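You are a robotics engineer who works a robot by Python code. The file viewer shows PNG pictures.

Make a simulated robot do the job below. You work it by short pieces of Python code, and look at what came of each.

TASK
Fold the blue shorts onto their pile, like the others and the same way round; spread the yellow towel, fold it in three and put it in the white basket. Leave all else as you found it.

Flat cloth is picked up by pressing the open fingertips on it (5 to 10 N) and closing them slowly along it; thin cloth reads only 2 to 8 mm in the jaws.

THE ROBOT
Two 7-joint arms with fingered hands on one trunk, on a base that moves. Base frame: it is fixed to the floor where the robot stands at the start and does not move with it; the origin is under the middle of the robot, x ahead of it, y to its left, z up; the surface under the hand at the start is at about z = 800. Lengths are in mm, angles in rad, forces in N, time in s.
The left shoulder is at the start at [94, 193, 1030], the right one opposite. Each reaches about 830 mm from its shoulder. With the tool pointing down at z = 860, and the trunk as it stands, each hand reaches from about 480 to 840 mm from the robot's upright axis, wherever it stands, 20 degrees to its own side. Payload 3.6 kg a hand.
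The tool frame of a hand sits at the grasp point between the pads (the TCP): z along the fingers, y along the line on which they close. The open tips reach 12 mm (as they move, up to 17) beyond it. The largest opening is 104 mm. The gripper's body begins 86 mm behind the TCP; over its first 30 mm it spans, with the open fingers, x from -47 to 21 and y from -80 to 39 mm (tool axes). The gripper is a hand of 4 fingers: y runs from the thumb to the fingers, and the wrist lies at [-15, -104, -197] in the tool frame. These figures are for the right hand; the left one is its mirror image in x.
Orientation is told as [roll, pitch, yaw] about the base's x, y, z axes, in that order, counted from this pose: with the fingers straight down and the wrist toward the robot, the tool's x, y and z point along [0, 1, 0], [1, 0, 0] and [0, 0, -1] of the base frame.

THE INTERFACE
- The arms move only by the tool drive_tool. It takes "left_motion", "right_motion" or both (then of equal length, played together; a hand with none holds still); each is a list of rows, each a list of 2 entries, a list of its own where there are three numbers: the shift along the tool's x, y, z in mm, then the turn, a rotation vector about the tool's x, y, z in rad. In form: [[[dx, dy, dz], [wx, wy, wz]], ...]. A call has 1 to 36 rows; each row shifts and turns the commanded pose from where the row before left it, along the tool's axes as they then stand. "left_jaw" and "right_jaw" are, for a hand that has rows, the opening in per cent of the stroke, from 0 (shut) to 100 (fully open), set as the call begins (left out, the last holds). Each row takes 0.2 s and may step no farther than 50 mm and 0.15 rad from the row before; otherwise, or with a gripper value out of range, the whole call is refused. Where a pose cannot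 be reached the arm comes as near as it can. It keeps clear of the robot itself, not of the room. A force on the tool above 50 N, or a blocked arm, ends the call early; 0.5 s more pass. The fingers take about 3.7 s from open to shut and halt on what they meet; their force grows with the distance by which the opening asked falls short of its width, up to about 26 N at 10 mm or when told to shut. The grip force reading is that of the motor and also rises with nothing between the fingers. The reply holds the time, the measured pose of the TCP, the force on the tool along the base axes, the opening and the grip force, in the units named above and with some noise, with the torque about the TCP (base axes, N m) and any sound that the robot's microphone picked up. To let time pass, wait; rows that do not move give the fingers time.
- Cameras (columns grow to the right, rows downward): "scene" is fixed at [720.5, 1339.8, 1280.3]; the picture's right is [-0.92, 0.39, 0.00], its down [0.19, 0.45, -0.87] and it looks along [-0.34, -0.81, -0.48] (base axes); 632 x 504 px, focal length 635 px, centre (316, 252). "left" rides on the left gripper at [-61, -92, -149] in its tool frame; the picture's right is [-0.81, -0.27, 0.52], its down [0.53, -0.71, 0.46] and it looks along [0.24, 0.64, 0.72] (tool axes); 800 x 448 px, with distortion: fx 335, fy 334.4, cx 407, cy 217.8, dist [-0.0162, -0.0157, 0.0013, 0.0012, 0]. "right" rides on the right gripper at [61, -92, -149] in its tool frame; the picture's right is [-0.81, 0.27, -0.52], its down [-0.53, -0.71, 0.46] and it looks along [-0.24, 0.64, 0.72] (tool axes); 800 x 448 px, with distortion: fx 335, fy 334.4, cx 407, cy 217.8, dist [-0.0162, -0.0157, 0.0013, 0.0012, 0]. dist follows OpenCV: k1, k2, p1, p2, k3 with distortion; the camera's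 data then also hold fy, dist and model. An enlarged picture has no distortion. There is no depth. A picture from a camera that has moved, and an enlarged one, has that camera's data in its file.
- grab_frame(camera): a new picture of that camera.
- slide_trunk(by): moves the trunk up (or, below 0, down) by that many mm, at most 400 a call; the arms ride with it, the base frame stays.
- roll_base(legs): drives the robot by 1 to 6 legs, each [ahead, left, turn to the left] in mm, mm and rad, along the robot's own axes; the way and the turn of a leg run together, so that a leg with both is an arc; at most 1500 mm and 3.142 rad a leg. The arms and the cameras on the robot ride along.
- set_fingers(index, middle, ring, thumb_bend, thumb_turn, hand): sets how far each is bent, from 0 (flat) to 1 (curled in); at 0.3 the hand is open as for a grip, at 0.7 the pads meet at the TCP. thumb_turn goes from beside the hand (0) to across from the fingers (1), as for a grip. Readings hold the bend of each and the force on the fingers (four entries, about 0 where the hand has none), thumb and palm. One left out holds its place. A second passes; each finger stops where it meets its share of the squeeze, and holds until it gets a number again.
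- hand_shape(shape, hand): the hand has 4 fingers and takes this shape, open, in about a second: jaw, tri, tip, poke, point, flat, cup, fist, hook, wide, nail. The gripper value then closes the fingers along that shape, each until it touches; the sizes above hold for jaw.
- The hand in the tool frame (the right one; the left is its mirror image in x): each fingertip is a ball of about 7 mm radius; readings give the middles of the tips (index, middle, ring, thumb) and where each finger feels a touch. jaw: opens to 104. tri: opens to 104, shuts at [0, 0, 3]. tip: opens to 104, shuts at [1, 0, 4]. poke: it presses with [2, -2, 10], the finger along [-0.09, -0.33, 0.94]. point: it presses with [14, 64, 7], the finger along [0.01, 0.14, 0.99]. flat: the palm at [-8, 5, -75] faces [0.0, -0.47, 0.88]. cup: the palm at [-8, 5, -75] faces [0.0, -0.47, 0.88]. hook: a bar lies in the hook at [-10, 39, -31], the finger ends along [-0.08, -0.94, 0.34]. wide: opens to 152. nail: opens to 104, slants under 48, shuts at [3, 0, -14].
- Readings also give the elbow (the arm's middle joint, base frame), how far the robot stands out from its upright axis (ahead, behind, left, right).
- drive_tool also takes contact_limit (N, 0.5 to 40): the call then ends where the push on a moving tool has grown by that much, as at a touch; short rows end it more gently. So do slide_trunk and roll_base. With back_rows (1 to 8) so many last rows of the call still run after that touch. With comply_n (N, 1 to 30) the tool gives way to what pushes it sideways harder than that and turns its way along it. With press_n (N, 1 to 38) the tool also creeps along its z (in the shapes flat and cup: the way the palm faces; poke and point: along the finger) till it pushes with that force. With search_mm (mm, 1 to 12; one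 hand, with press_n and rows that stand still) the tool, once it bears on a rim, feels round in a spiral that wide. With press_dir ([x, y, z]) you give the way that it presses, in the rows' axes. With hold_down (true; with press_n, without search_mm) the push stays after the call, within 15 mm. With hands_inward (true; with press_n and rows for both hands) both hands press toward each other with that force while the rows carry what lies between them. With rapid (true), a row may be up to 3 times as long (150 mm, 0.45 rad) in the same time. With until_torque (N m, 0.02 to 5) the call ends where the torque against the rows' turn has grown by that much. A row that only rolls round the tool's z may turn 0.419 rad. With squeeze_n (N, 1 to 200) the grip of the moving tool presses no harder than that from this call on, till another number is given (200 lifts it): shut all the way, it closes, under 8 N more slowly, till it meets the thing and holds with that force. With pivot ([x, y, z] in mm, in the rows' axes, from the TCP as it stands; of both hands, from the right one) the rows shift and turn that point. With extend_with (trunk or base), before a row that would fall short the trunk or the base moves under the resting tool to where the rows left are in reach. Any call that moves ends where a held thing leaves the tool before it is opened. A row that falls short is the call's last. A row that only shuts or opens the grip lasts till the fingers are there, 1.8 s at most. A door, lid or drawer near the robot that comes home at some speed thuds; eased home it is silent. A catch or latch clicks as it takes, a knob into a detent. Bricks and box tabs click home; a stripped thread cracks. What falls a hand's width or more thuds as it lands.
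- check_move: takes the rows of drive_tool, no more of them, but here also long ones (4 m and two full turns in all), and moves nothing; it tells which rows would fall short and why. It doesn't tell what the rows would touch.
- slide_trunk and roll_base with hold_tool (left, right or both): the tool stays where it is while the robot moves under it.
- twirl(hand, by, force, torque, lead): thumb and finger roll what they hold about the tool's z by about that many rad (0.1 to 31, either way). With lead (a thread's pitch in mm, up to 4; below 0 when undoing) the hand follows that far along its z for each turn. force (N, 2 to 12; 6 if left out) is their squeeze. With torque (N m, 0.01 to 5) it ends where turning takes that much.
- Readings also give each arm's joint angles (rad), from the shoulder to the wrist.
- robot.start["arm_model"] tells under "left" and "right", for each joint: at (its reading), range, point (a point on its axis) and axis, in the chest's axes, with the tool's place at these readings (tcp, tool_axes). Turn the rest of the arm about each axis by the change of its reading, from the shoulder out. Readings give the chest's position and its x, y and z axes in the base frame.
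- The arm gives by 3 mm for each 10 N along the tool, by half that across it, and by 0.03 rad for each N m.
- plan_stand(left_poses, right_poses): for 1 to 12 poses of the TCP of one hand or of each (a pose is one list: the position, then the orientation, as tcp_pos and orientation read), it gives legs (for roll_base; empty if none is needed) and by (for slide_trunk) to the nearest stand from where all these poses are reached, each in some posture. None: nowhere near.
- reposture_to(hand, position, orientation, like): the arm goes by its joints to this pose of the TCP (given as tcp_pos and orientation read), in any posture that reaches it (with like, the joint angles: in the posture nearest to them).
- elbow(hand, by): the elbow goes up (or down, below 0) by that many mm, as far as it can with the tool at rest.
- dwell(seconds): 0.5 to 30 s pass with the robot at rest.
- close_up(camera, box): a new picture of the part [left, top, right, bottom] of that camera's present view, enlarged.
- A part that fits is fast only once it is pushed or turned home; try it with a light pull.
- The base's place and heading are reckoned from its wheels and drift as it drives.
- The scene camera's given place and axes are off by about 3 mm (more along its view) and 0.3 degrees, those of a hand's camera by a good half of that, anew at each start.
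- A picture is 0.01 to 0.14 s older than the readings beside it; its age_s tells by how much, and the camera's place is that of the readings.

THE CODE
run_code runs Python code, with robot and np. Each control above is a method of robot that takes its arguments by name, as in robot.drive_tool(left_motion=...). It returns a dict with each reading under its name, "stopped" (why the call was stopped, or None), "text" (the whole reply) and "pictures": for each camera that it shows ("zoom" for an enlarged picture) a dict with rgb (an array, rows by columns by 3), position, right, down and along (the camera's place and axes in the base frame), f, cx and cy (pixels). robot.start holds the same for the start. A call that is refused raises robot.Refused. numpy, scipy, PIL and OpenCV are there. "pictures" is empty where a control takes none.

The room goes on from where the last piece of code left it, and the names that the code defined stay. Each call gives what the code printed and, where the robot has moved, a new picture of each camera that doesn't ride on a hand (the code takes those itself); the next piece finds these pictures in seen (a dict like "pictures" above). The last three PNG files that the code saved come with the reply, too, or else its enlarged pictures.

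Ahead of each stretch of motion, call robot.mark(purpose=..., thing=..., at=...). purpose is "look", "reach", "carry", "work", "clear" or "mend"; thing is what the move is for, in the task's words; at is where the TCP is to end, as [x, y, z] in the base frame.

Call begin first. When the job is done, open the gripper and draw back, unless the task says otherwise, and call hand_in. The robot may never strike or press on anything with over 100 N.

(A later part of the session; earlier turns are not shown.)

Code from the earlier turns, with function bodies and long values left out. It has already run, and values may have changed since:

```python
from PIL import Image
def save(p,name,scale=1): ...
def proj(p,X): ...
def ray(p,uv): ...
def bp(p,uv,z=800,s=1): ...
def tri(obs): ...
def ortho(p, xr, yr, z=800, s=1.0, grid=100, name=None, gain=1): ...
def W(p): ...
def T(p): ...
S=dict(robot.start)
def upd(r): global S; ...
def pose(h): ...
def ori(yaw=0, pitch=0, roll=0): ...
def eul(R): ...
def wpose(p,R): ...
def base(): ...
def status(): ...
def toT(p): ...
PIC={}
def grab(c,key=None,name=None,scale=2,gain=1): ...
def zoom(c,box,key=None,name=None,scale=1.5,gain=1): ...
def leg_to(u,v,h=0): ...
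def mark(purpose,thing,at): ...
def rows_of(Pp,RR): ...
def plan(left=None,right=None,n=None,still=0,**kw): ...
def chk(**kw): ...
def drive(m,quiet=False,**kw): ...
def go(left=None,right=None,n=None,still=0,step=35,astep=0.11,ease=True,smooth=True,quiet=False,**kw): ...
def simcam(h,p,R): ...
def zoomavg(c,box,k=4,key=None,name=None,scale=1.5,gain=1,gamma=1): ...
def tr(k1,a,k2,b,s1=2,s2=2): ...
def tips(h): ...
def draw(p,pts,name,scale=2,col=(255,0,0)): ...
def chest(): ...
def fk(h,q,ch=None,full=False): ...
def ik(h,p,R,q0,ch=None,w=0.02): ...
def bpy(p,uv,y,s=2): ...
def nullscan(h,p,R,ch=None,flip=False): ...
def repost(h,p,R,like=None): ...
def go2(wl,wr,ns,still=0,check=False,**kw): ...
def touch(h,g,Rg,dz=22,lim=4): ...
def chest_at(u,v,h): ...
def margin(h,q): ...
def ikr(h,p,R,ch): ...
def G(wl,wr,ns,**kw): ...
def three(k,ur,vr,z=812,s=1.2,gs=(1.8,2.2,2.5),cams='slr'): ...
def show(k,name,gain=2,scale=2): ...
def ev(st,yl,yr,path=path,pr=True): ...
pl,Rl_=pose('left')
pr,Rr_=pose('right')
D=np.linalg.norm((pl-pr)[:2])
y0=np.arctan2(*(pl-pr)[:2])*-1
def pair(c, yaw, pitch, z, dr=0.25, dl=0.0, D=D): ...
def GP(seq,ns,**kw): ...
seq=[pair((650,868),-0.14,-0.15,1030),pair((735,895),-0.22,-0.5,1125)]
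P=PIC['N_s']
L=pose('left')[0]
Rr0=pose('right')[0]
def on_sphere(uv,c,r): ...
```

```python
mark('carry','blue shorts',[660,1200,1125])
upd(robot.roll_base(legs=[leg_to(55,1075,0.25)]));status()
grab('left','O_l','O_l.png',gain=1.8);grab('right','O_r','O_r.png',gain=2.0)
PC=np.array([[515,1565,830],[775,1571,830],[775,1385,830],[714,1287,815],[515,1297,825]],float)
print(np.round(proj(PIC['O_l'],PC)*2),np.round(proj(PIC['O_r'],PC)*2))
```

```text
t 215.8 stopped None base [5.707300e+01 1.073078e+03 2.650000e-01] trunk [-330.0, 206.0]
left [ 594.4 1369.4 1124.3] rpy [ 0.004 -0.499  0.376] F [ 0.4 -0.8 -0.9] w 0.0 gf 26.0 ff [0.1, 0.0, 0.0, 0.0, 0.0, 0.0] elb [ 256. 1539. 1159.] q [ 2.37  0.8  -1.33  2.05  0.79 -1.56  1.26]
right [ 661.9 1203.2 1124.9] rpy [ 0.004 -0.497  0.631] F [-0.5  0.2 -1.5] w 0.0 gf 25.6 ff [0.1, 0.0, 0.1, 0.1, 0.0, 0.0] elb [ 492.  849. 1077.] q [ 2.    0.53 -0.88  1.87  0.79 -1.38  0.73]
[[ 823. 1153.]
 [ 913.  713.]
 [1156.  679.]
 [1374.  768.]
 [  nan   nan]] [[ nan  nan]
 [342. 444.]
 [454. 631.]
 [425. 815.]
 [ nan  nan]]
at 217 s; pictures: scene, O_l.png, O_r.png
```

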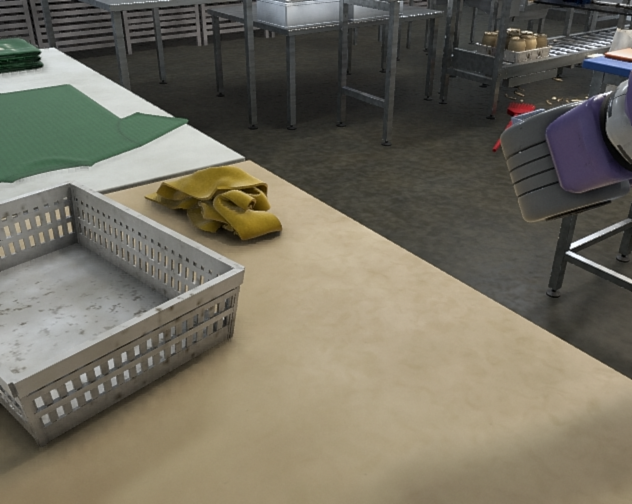

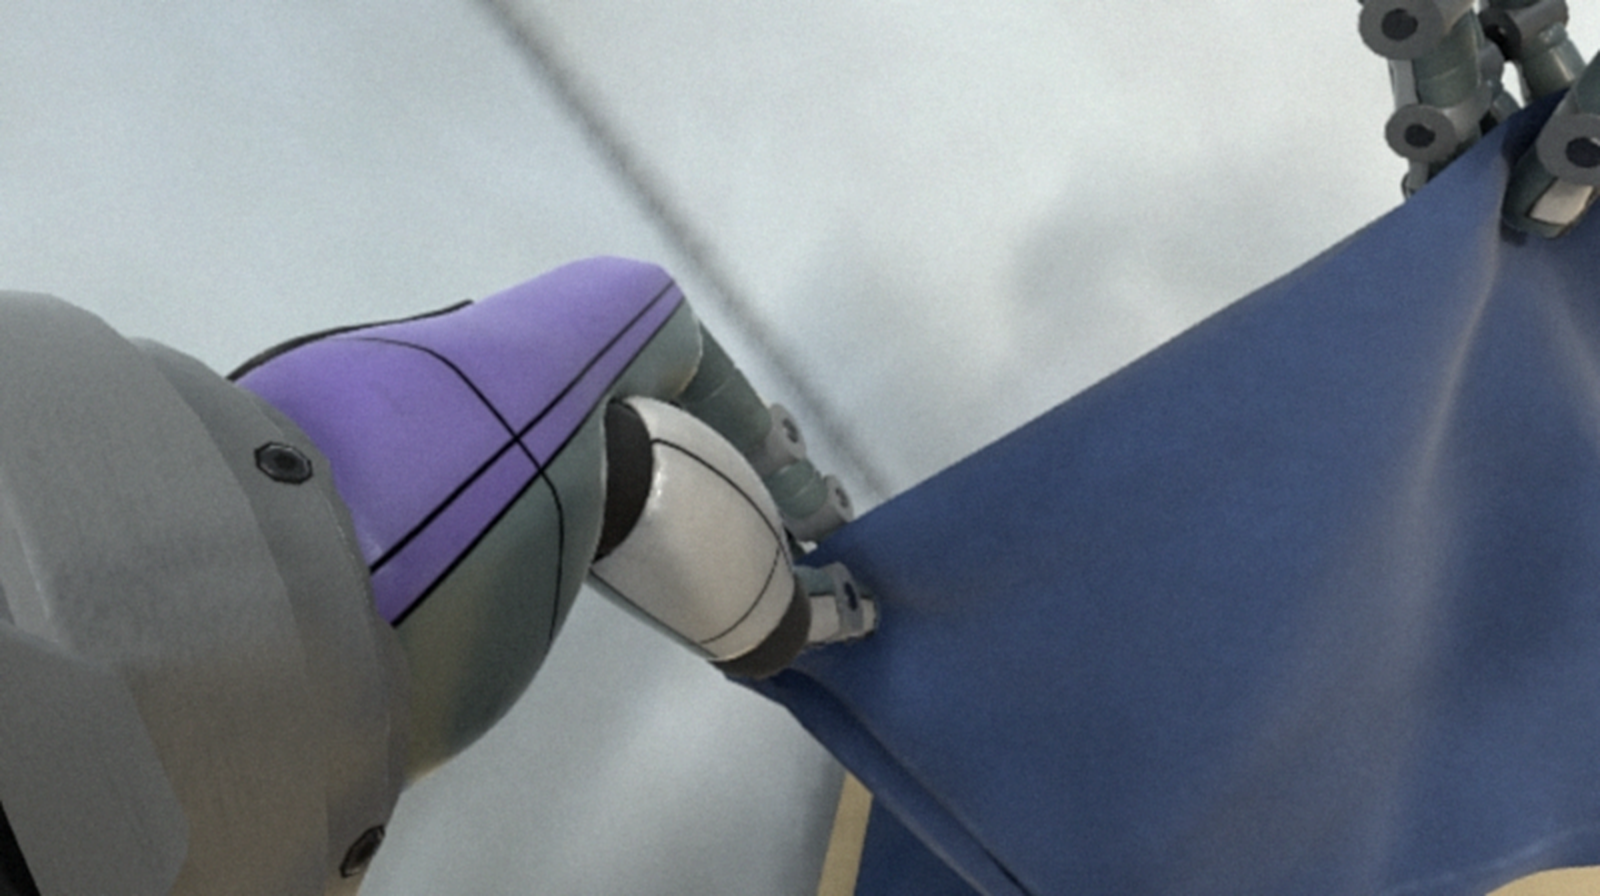

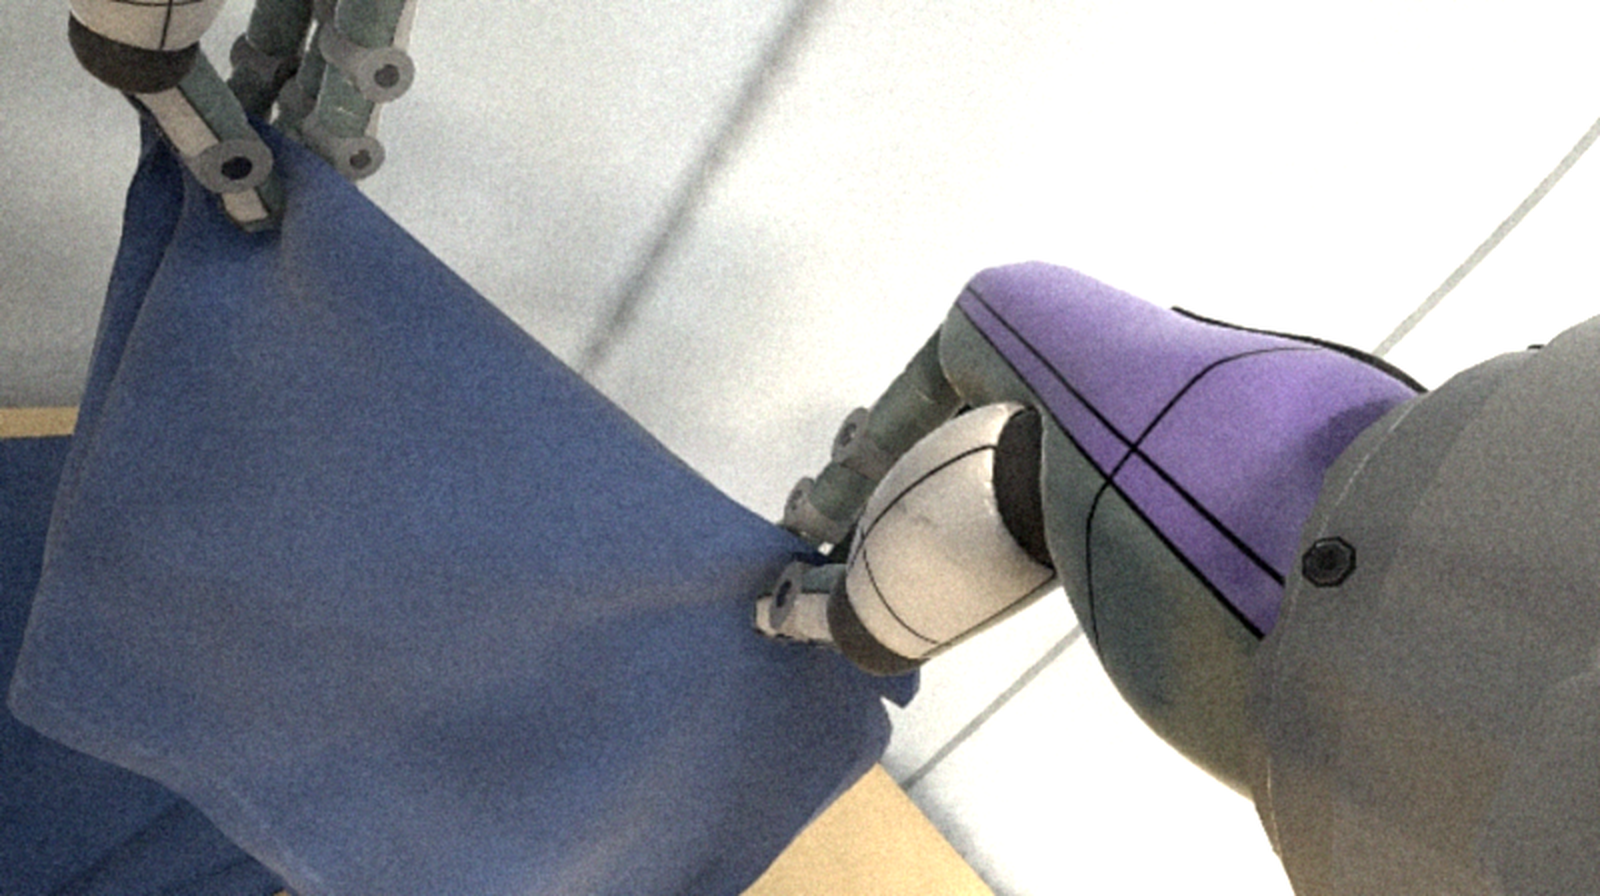

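```python
for nm,k,uv,z in [('pile L','O_l',(872,795),828),('pile L','O_l',(854,893),828),('pile L','O_r',(2,438),828),('pile L','O_r',(73,435),828),('tab L','O_l',(846,770),800),('tab L','O_l',(818,893),800),('tab L','O_r',(2,408),800),('tab L','O_r',(77,407),800),('tab far','O_r',(877,765),800),('tab far','O_r',(992,893),800),
  ('old pile L','b_l',(922,146),828),('old pile L','b_l',(776,481),828),('old tab L','b_l',(951,2),800),('old tab L','b_l',(632,686),800),('old far','a_l',(515,270),800),('old far','a_l',(858,2),800),('old pile fold R','b_l',(1250,674),828),('old waist R','b_l',(1215,155),828)]:
    print(nm,k,np.round(bp(PIC[k],uv,z,2)))
a=ortho(PIC['O_r'],(400,900),(1200,1700),z=826,s=1.5,gain=3.5);b=ortho(PIC['b_l'],(400,900),(1200,1700),z=826,s=1.5,gain=2.5)
I=Image.new('RGB',(1500,750));I.paste(a,(0,0));I.paste(b,(750,0));I.save('o.png')
```

```text
pile L O_l [ 710. 1594.  828.]
pile L O_l [ 643. 1589.  828.]
pile L O_r [ 590. 1586.  828.]
pile L O_r [ 624. 1587.  828.]
tab L O_l [ 751. 1654.  800.]
tab L O_l [ 654. 1647.  800.]
tab L O_r [ 600. 1645.  800.]
tab L O_r [ 640. 1646.  800.]
tab far O_r [1093. 1130.  800.]
tab far O_r [1102.  984.  800.]
old pile L b_l [ 780. 1577.  828.]
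old pile L b_l [ 518. 1566.  828.]
old tab L b_l [ 947. 1636.  800.]
old tab L b_l [ 347. 1624.  800.]
old far a_l [1095. 1636.  800.]
old far a_l [1065. 1037.  800.]
old pile fold R b_l [ 521. 1295.  828.]
old waist R b_l [ 783. 1388.  828.]
at 217 s; pictures: o.png
```

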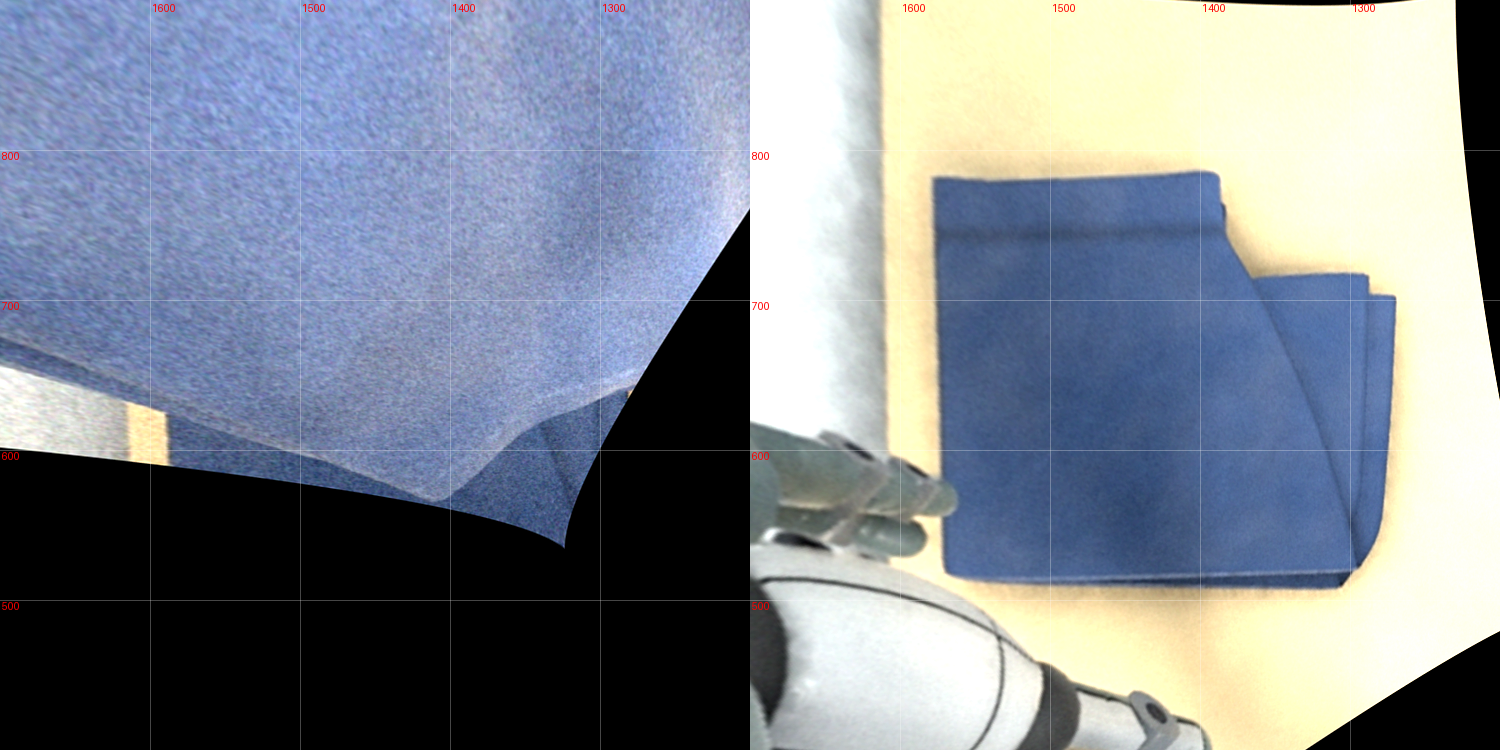

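```python
def lay(u,z,pt,dr=0.33): return pair((u,1546+0.04*(u-525)),0.04,pt,z,dr=dr,dl=0.05)
seqA=[pair((690,1480),0.18,-0.6,1125,dr=0.3),lay(745,1105,-0.65)]
seqB=[lay(715,1015,-0.68),lay(660,985,-0.7),lay(590,925,-0.72),lay(545,875,-0.74),lay(525,854,-0.75)]
s_=seqA+seqB
print(go2([a for a,b in s_],[b for a,b in s_],[5,4,4,2,3,3,2],check=True))
ch=chest()
for i,h in enumerate(('left','right')):
    q=np.array(S[h+'_joint angles'])
    for w in s_:
        q,e,a=ik(h,w[i][0],w[i][1],q,ch,w=0.02);_,_,Pj=fk(h,q,ch,True);print(h,round(e),np.round(q,2),np.round(Pj[3]),np.round(Pj[5]))
```

```text
35 0.05 every row is in reach
left fingertips at the last pose, as now bent (base frame): [[186.0, 1618.0, 852.0], [181.0, 1635.0, 852.0], [173.0, 1649.0, 854.0], [172.0, 1620.0, 842.0]]
right fingertips at the last pose, as now bent (base frame): [[226.0, 1458.0, 853.0], [238.0, 1442.0, 852.0], [241.0, 1426.0, 854.0], [218.0, 1446.0, 841.0]]
True
left 0 [ 2.27  0.89 -1.33  1.59  0.86 -0.91  0.8 ] [ 237. 1555. 1132.] [ 493. 1459. 1229.]
left 0 [ 2.18  0.8  -1.28  1.13  1.19 -0.6   0.26] [ 265. 1540. 1116.] [ 542. 1551. 1199.]
left 0 [ 1.91  0.94 -1.2   1.38  0.88 -0.46  0.53] [ 223. 1562. 1062.] [ 509. 1550. 1103.]
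left 0 [ 1.71  1.11 -1.09  1.64  0.65 -0.45  0.76] [ 166. 1580. 1043.] [ 452. 1548. 1069.]
left 0 [ 1.24  1.27 -0.8   1.86  0.23 -0.37  1.12] [  95. 1586. 1023.] [ 381. 1545. 1004.]
left 0 [ 0.66  1.23 -0.34  1.94 -0.07 -0.3   1.28] [  49. 1573.  988.] [ 334. 1543.  950.]
left 0 [ 0.46  1.17 -0.17  1.95 -0.16 -0.26  1.29] [  28. 1561.  969.] [ 314. 1542.  927.]
right 0 [ 2.06  0.21 -1.02  1.46  0.45 -1.26  0.86] [ 497.  951. 1090.] [ 554. 1199. 1229.]
right 0 [ 2.1  -0.06 -1.11  1.06  0.26 -1.14  0.98] [ 474. 1033. 1100.] [ 569. 1288. 1199.]
right 0 [ 1.9   0.01 -1.21  1.29  0.05 -1.19  1.16] [ 476. 1011. 1035.] [ 536. 1286. 1103.]
right 0 [ 1.81  0.04 -1.27  1.52 -0.06 -1.34  1.25] [ 471. 1001. 1005.] [ 480. 1283. 1069.]
right 0 [ 1.67  0.04 -1.39  1.69 -0.23 -1.5   1.36] [454. 997. 961.] [ 408. 1280. 1004.]
right 0 [ 1.57  0.02 -1.51  1.73 -0.38 -1.57  1.44] [435. 998. 930.] [ 362. 1277.  950.]
right 0 [ 1.52  0.01 -1.56  1.73 -0.44 -1.59  1.48] [ 425. 1000.  917.] [ 341. 1276.  927.]
at 219 s; pictures: scene
```

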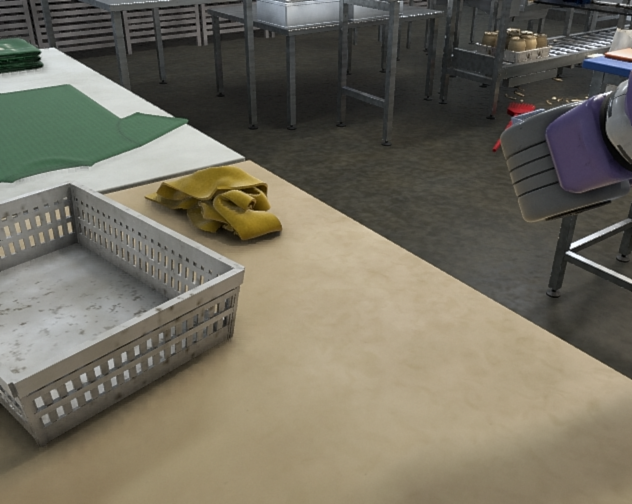

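```python
mark('carry','blue shorts',seqB[-1][1][0])
r=GP(seqA,[6,5],still=1)
grab('left','P_l','P_l.png',gain=2.2);grab('right','P_r','P_r.png',gain=2.5)
ortho(PIC['P_r'],(400,900),(1200,1700),z=826,s=1.5,gain=3.5,name='o.png');
```

```text
t 221.3 stopped None base [5.699700e+01 1.073197e+03 2.650000e-01] trunk [-330.0, 206.0]
left [ 745.7 1554.9 1104.8] rpy [-0.004 -0.653  0.092] F [ 0.4 -0.6 -0.9] w 0.0 gf 26.0 ff [0.0, 0.0, 0.1, 0.1, 0.0, 0.1] elb [ 264. 1540. 1120.] q [ 2.2   0.8  -1.32  1.13  1.21 -0.57  0.27]
right [ 751.7 1375.6 1105.7] rpy [ 0.    -0.648  0.371] F [-0.2 -0.4 -1.4] w 0.0 gf 26.0 ff [0.0, 0.0, 0.0, 0.1, 0.1, 0.0] elb [ 475. 1030. 1108.] q [ 2.13 -0.05 -1.17  1.06  0.3  -1.13  1.02]
at 222 s; pictures: scene, P_l.png, P_r.png, o.png
```

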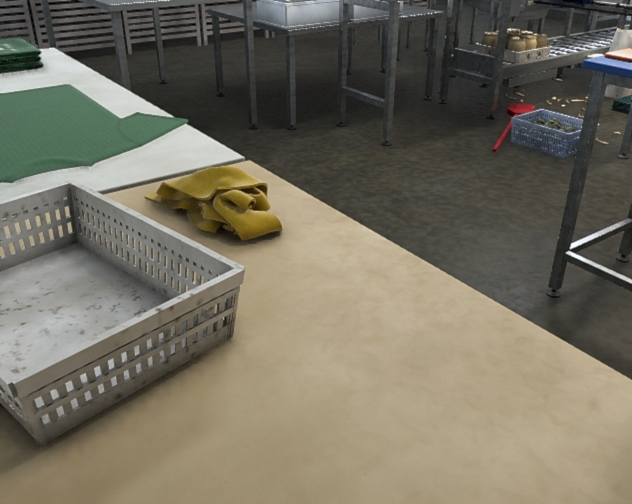

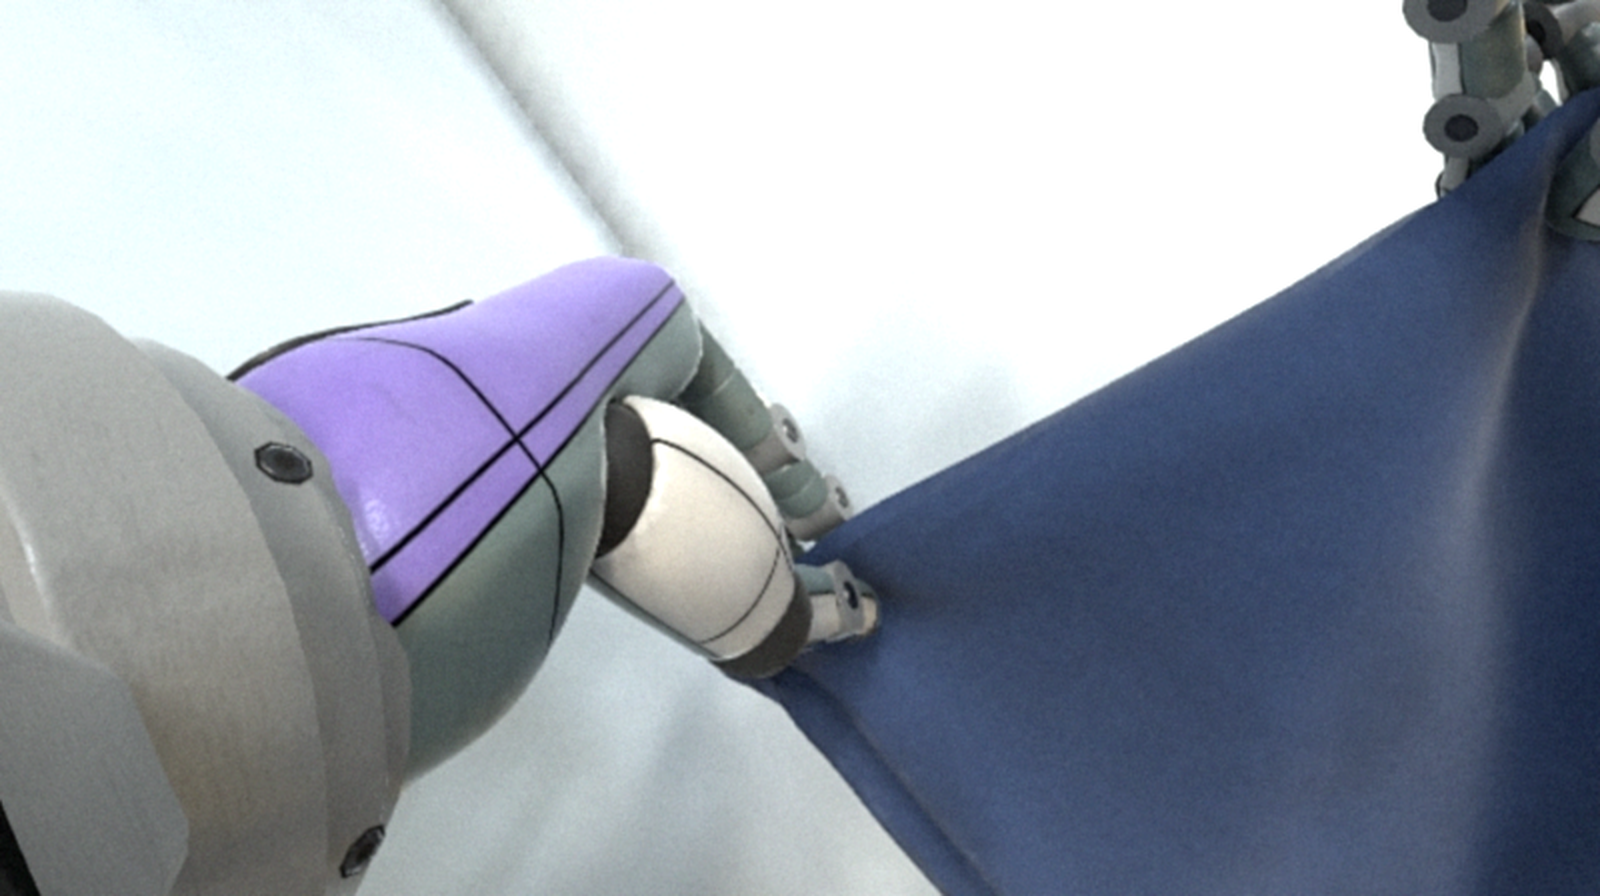

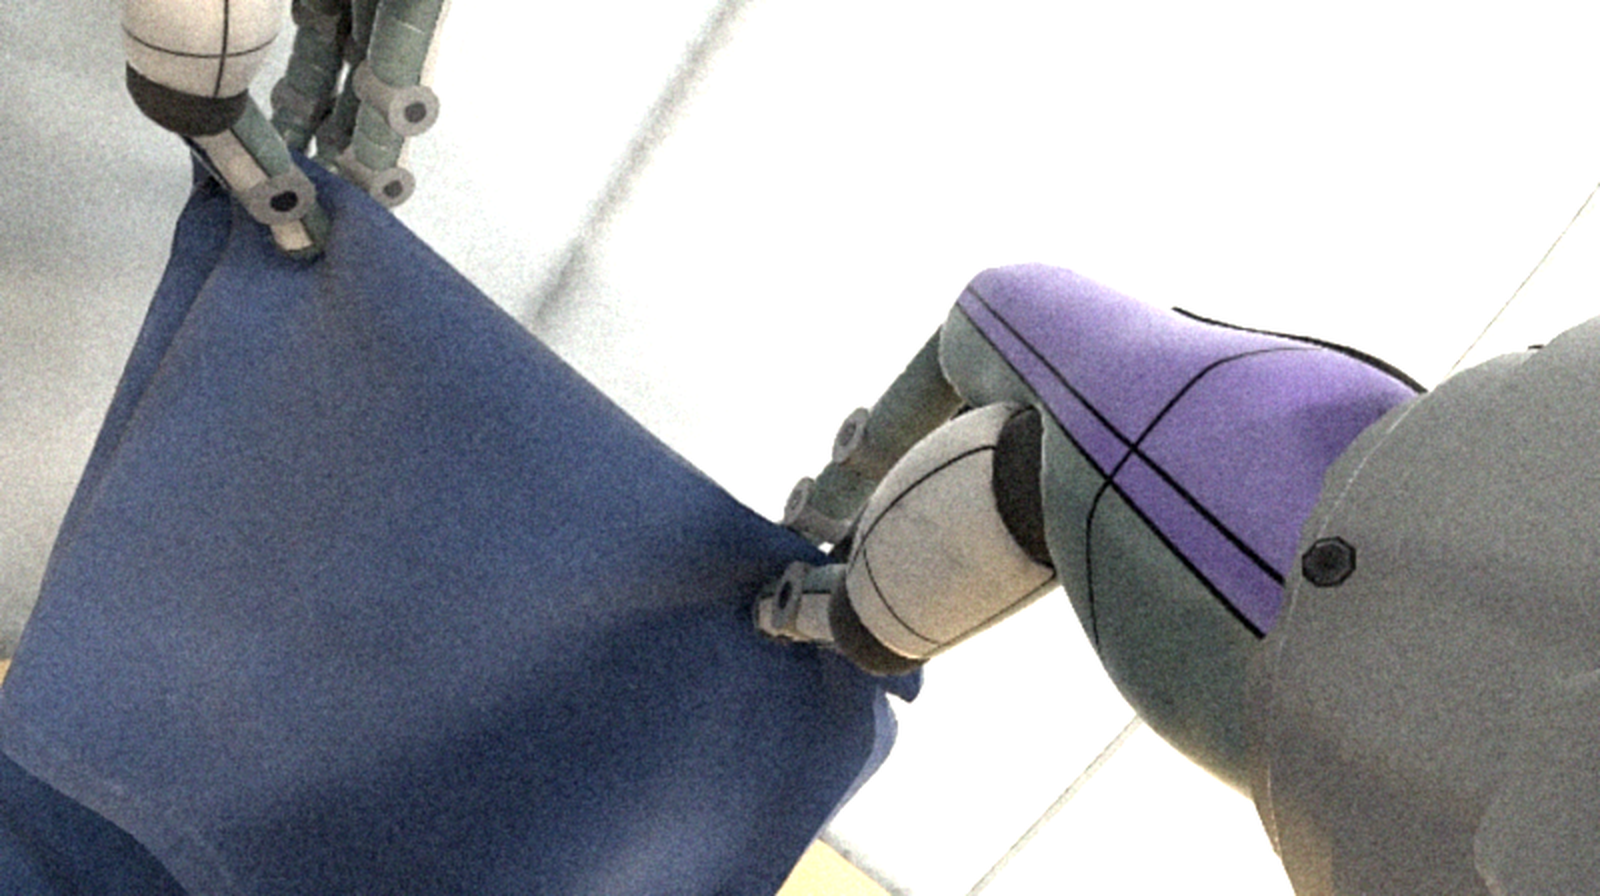

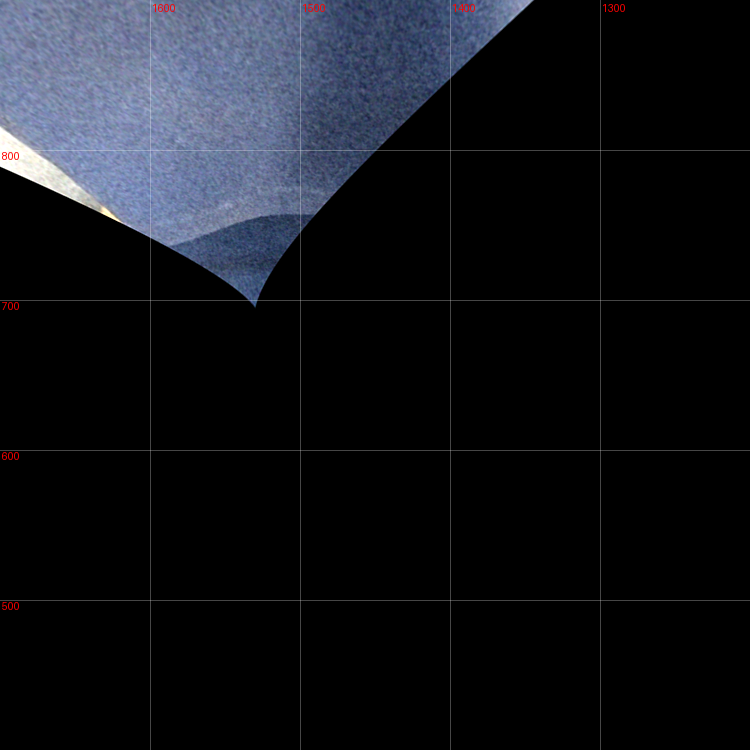

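```python
seqB=[lay(735,1030,-0.67),lay(672,997,-0.69),lay(597,937,-0.72)]
mark('carry','blue shorts',lay(520,854,-0.75)[1][0])
r=GP(seqB,[4,3,4])
grab('left','P_l','P_l.png',gain=2.4);grab('right','P_r','P_r.png',gain=2.8)
```

```text
t 224.8 stopped None base [5.699700e+01 1.073197e+03 2.650000e-01] trunk [-330.0, 206.0]
left [ 596.  1548.9  937.7] rpy [ 0.007 -0.714  0.085] F [ 0.5 -0.3  0. ] w 0.0 gf 26.0 ff [0.1, 0.0, 0.0, 0.0, 0.0, 0.0] elb [ 102. 1589. 1041.] q [ 1.44  1.29 -1.    1.86  0.24 -0.37  1.17]
right [ 605.  1369.2  935.7] rpy [ 0.    -0.722  0.371] F [-0.1 -0.6 -0.6] w 0.0 gf 26.0 ff [0.1, 0.0, 0.0, 0.1, 0.0, 0.0] elb [468. 996. 994.] q [ 1.79  0.06 -1.48  1.68 -0.13 -1.5   1.45]
at 225 s; pictures: scene, P_l.png, P_r.png
```

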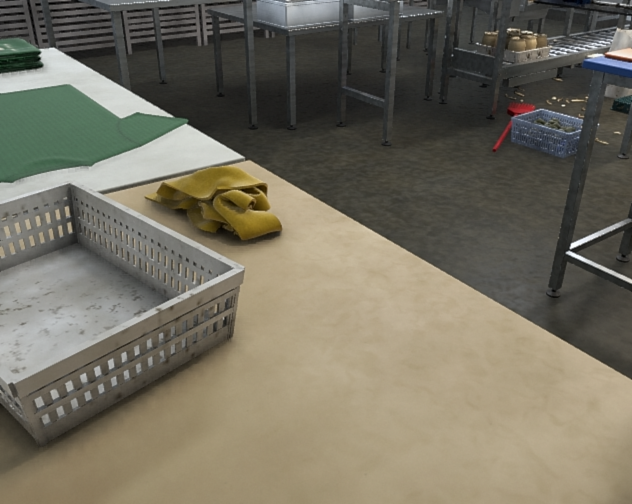

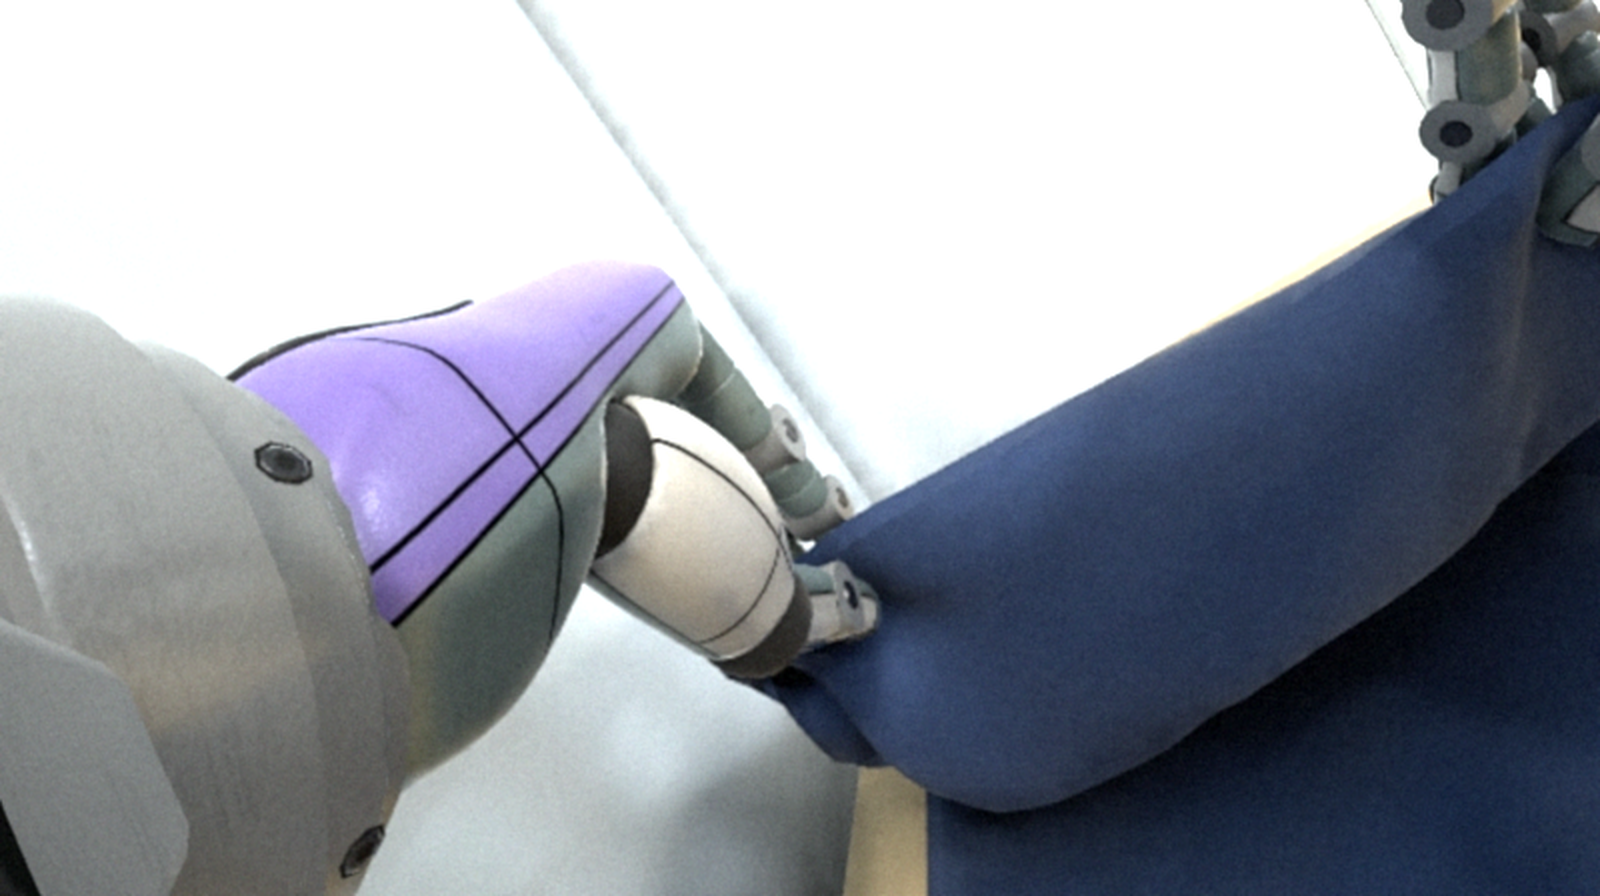

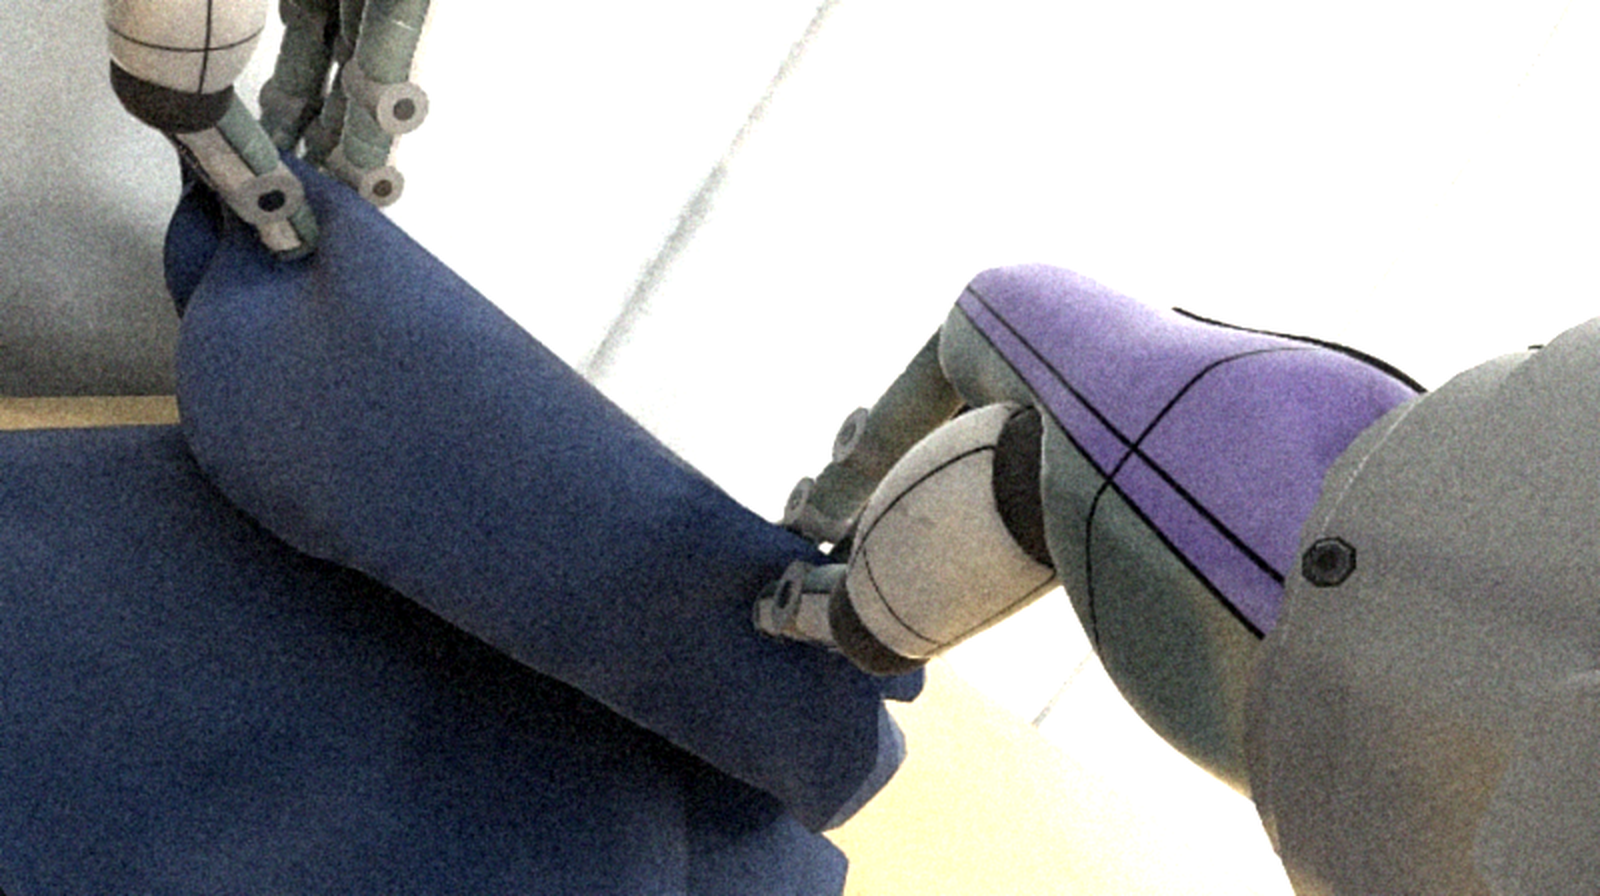

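```python
for nm,k,uv,z in [('pile L','P_l',(927,797),828),('pile L','P_l',(927,893),828),('pile L','P_r',(2,430),828),('pile L','P_r',(175,424),828),('tab L','P_l',(858,770),800),('tab L','P_l',(843,893),800),('tab L','P_r',(2,397),800),('tab L','P_r',(175,396),800),('hem R','P_r',(846,862),818),('hem R','P_r',(843,893),818)]:
    print(nm,k,np.round(bp(PIC[k],uv,z,2)))
a=ortho(PIC['P_r'],(400,900),(1200,1700),z=826,s=1.5,gain=4.5);b=ortho(PIC['P_l'],(400,900),(1200,1700),z=826,s=1.5,gain=4.5)
I=Image.new('RGB',(1500,750));I.paste(a,(0,0));I.paste(b,(750,0));I.save('o.png')
```

```text
pile L P_l [ 636. 1589.  828.]
pile L P_l [ 597. 1587.  828.]
pile L P_r [ 567. 1585.  828.]
pile L P_r [ 622. 1587.  828.]
tab L P_l [ 706. 1652.  800.]
tab L P_l [ 637. 1647.  800.]
tab L P_r [ 601. 1644.  800.]
tab L P_r [ 669. 1648.  800.]
hem R P_r [ 696. 1284.  818.]
hem R P_r [ 678. 1283.  818.]
at 225 s; pictures: o.png
```

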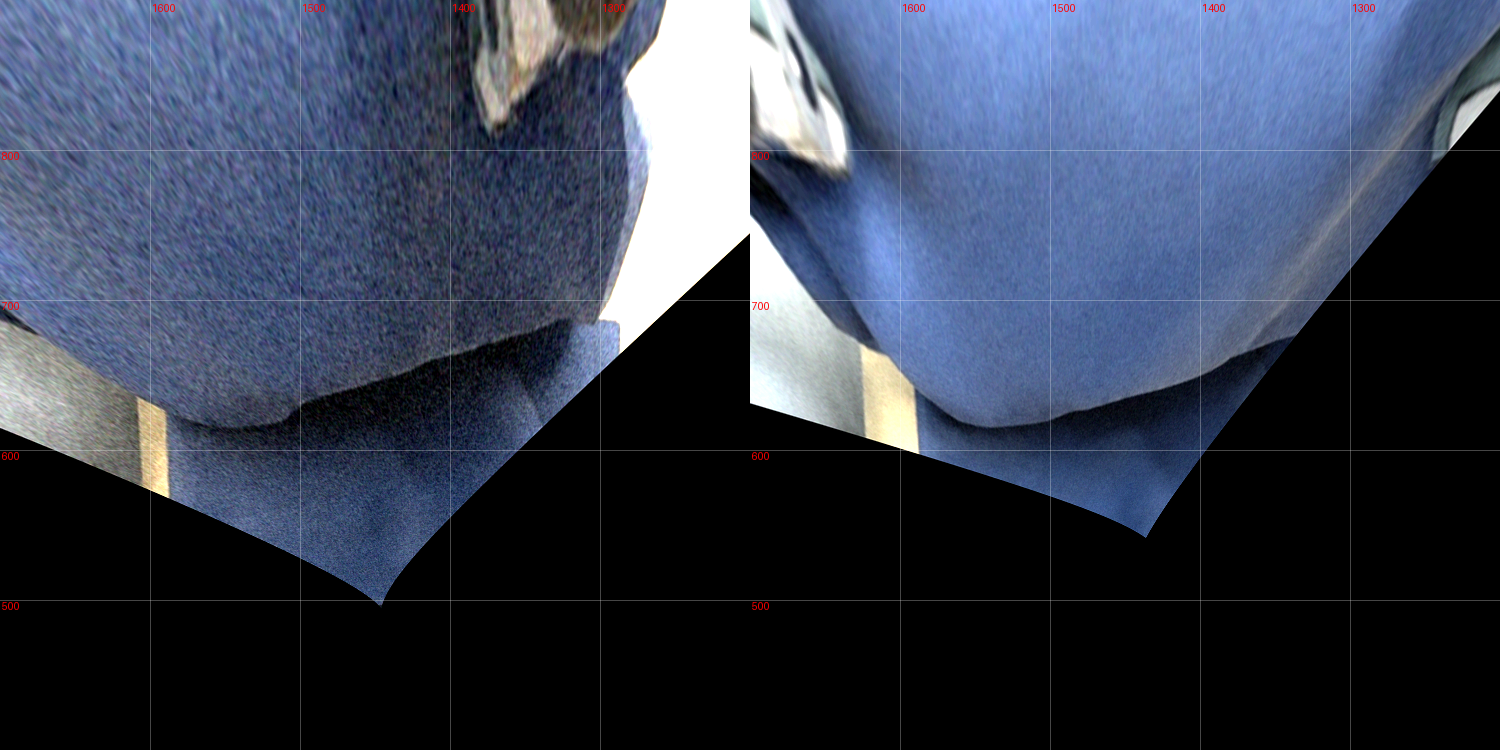

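```python
seqB=[lay(548,886,-0.74),lay(520,856,-0.75)]
r=GP(seqB,[3,3])
grab('left','P_l','P_l.png',gain=2.4);grab('right','P_r','P_r.png',gain=2.8)
```

```text
t 226.5 stopped None base [5.699700e+01 1.073197e+03 2.650000e-01] trunk [-330.0, 206.0]
left [ 519.8 1545.3  857.1] rpy [-0.003 -0.749  0.09 ] F [ 1.5 -0.7  2.8] w 0.0 gf 26.3 ff [0.0, 0.1, 0.0, 0.0, 0.0, 0.0] elb [  40. 1585. 1030.] q [ 0.67  1.39 -0.54  1.97 -0.71 -0.36  2.02]
right [ 527.5 1366.5  856.8] rpy [ 0.002 -0.752  0.362] F [ 0.9 -0.5  0.5] w 0.0 gf 26.0 ff [0.0, 0.0, 0.0, 0.1, 0.1, 0.1] elb [ 439. 1008.  943.] q [ 1.63 -0.   -1.66  1.74 -0.35 -1.66  1.58]
at 227 s; pictures: scene, P_l.png, P_r.png
```

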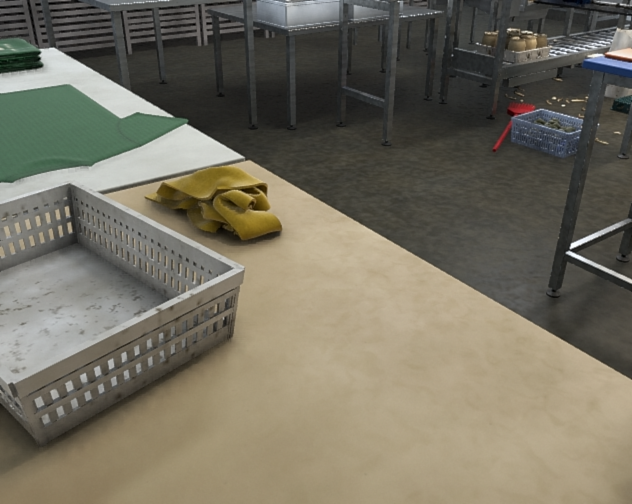

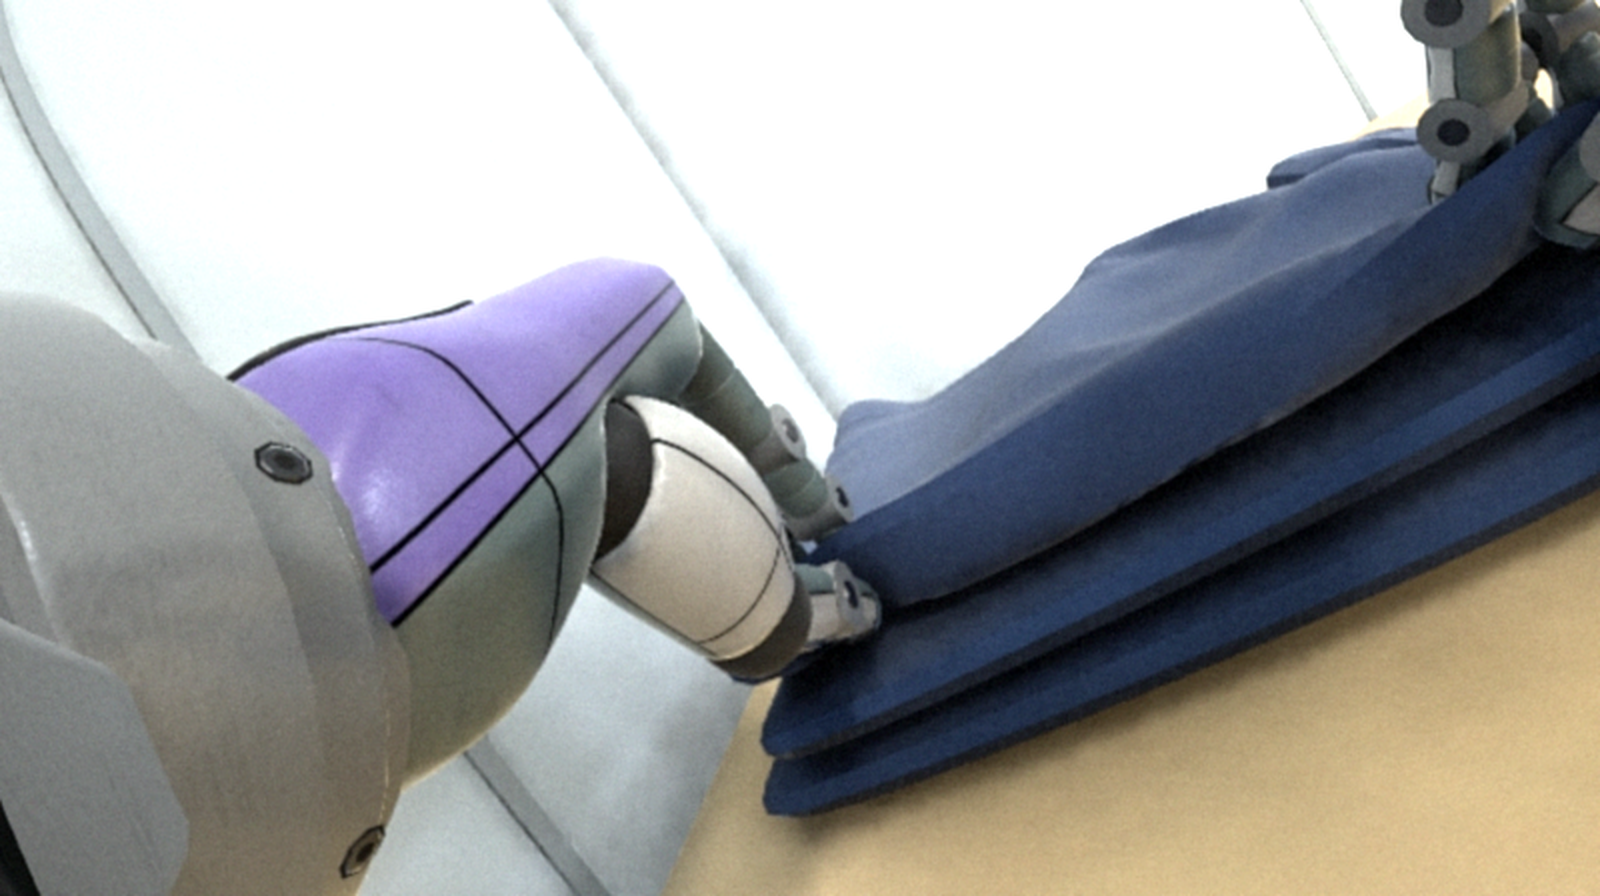

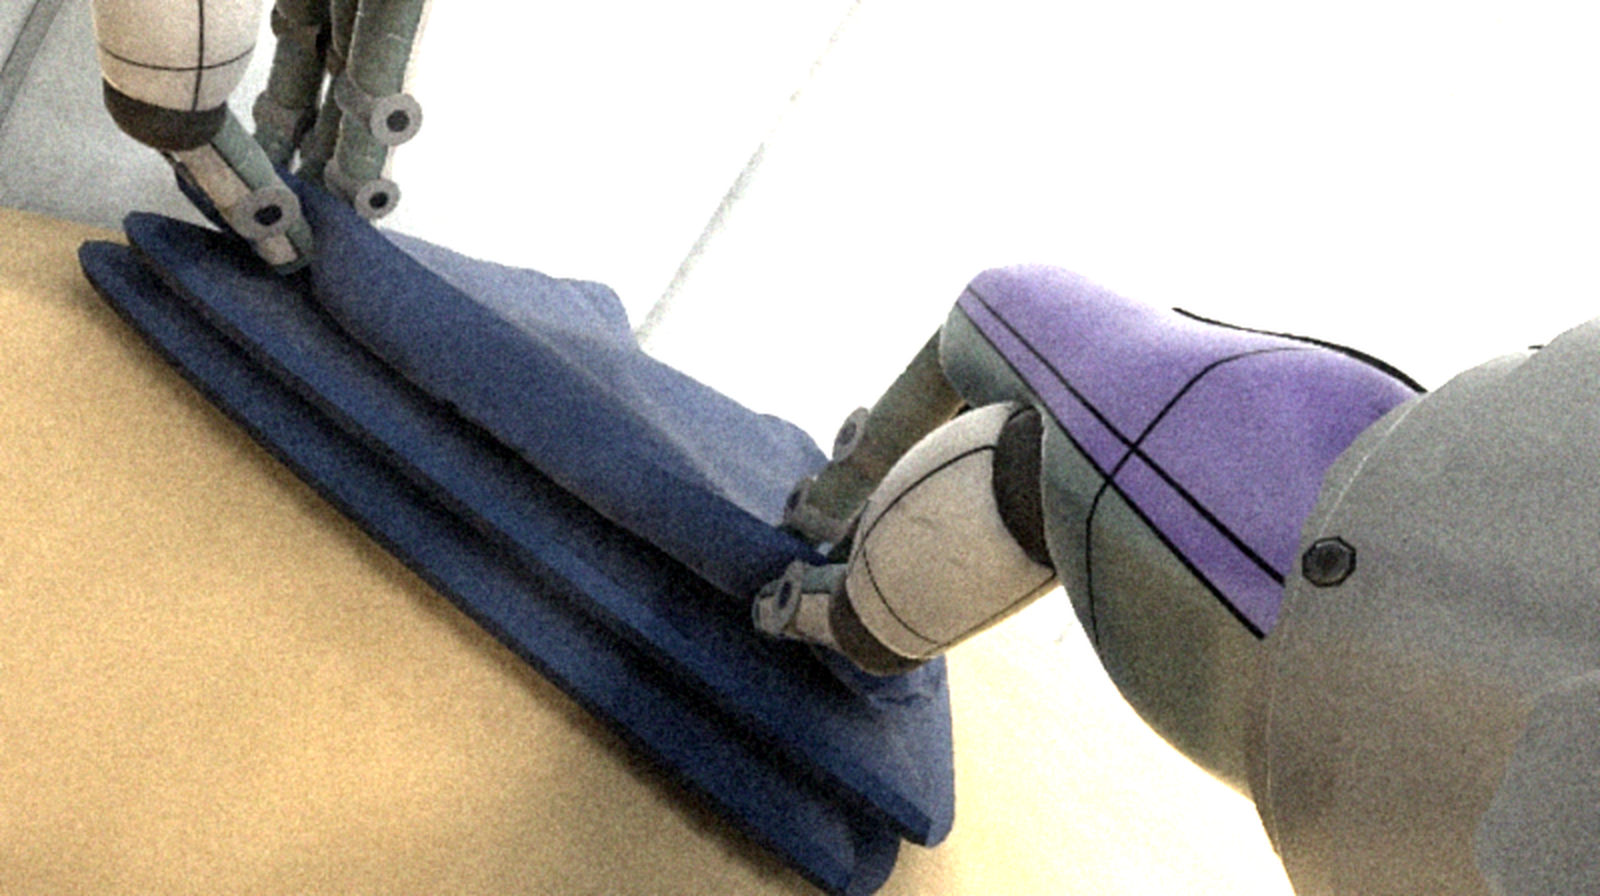

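```python
print('top corner',tr('P_l',(763,742),'P_r',(124,228)),'low corner',tr('P_l',(764,805),'P_r',(79,262)))
print('right corner',np.round(bp(PIC['P_r'],(935,845),828,2)),np.round(bp(PIC['P_r'],(935,845),835,2)))
print('bump',tr('P_l',(1105,252),'P_r',(610,288)))
print(np.round(tips('left')),np.round(tips('right')))
```

```text
top corner ([501.0, 1581.0, 827.0], 2.4) low corner ([505.0, 1597.0, 806.0], 2.6)
right corner [ 503. 1303.  828.] [ 488. 1309.  835.]
bump ([509.0, 1447.0, 890.0], 0.3)
[[ 525. 1540.  855.]
 [ 523. 1558.  855.]
 [ 519. 1572.  857.]
 [ 512. 1544.  845.]] [[ 530. 1375.  856.]
 [ 538. 1358.  854.]
 [ 538. 1340.  857.]
 [ 520. 1365.  844.]]
at 227 s; pictures: none, as the robot has not moved
```

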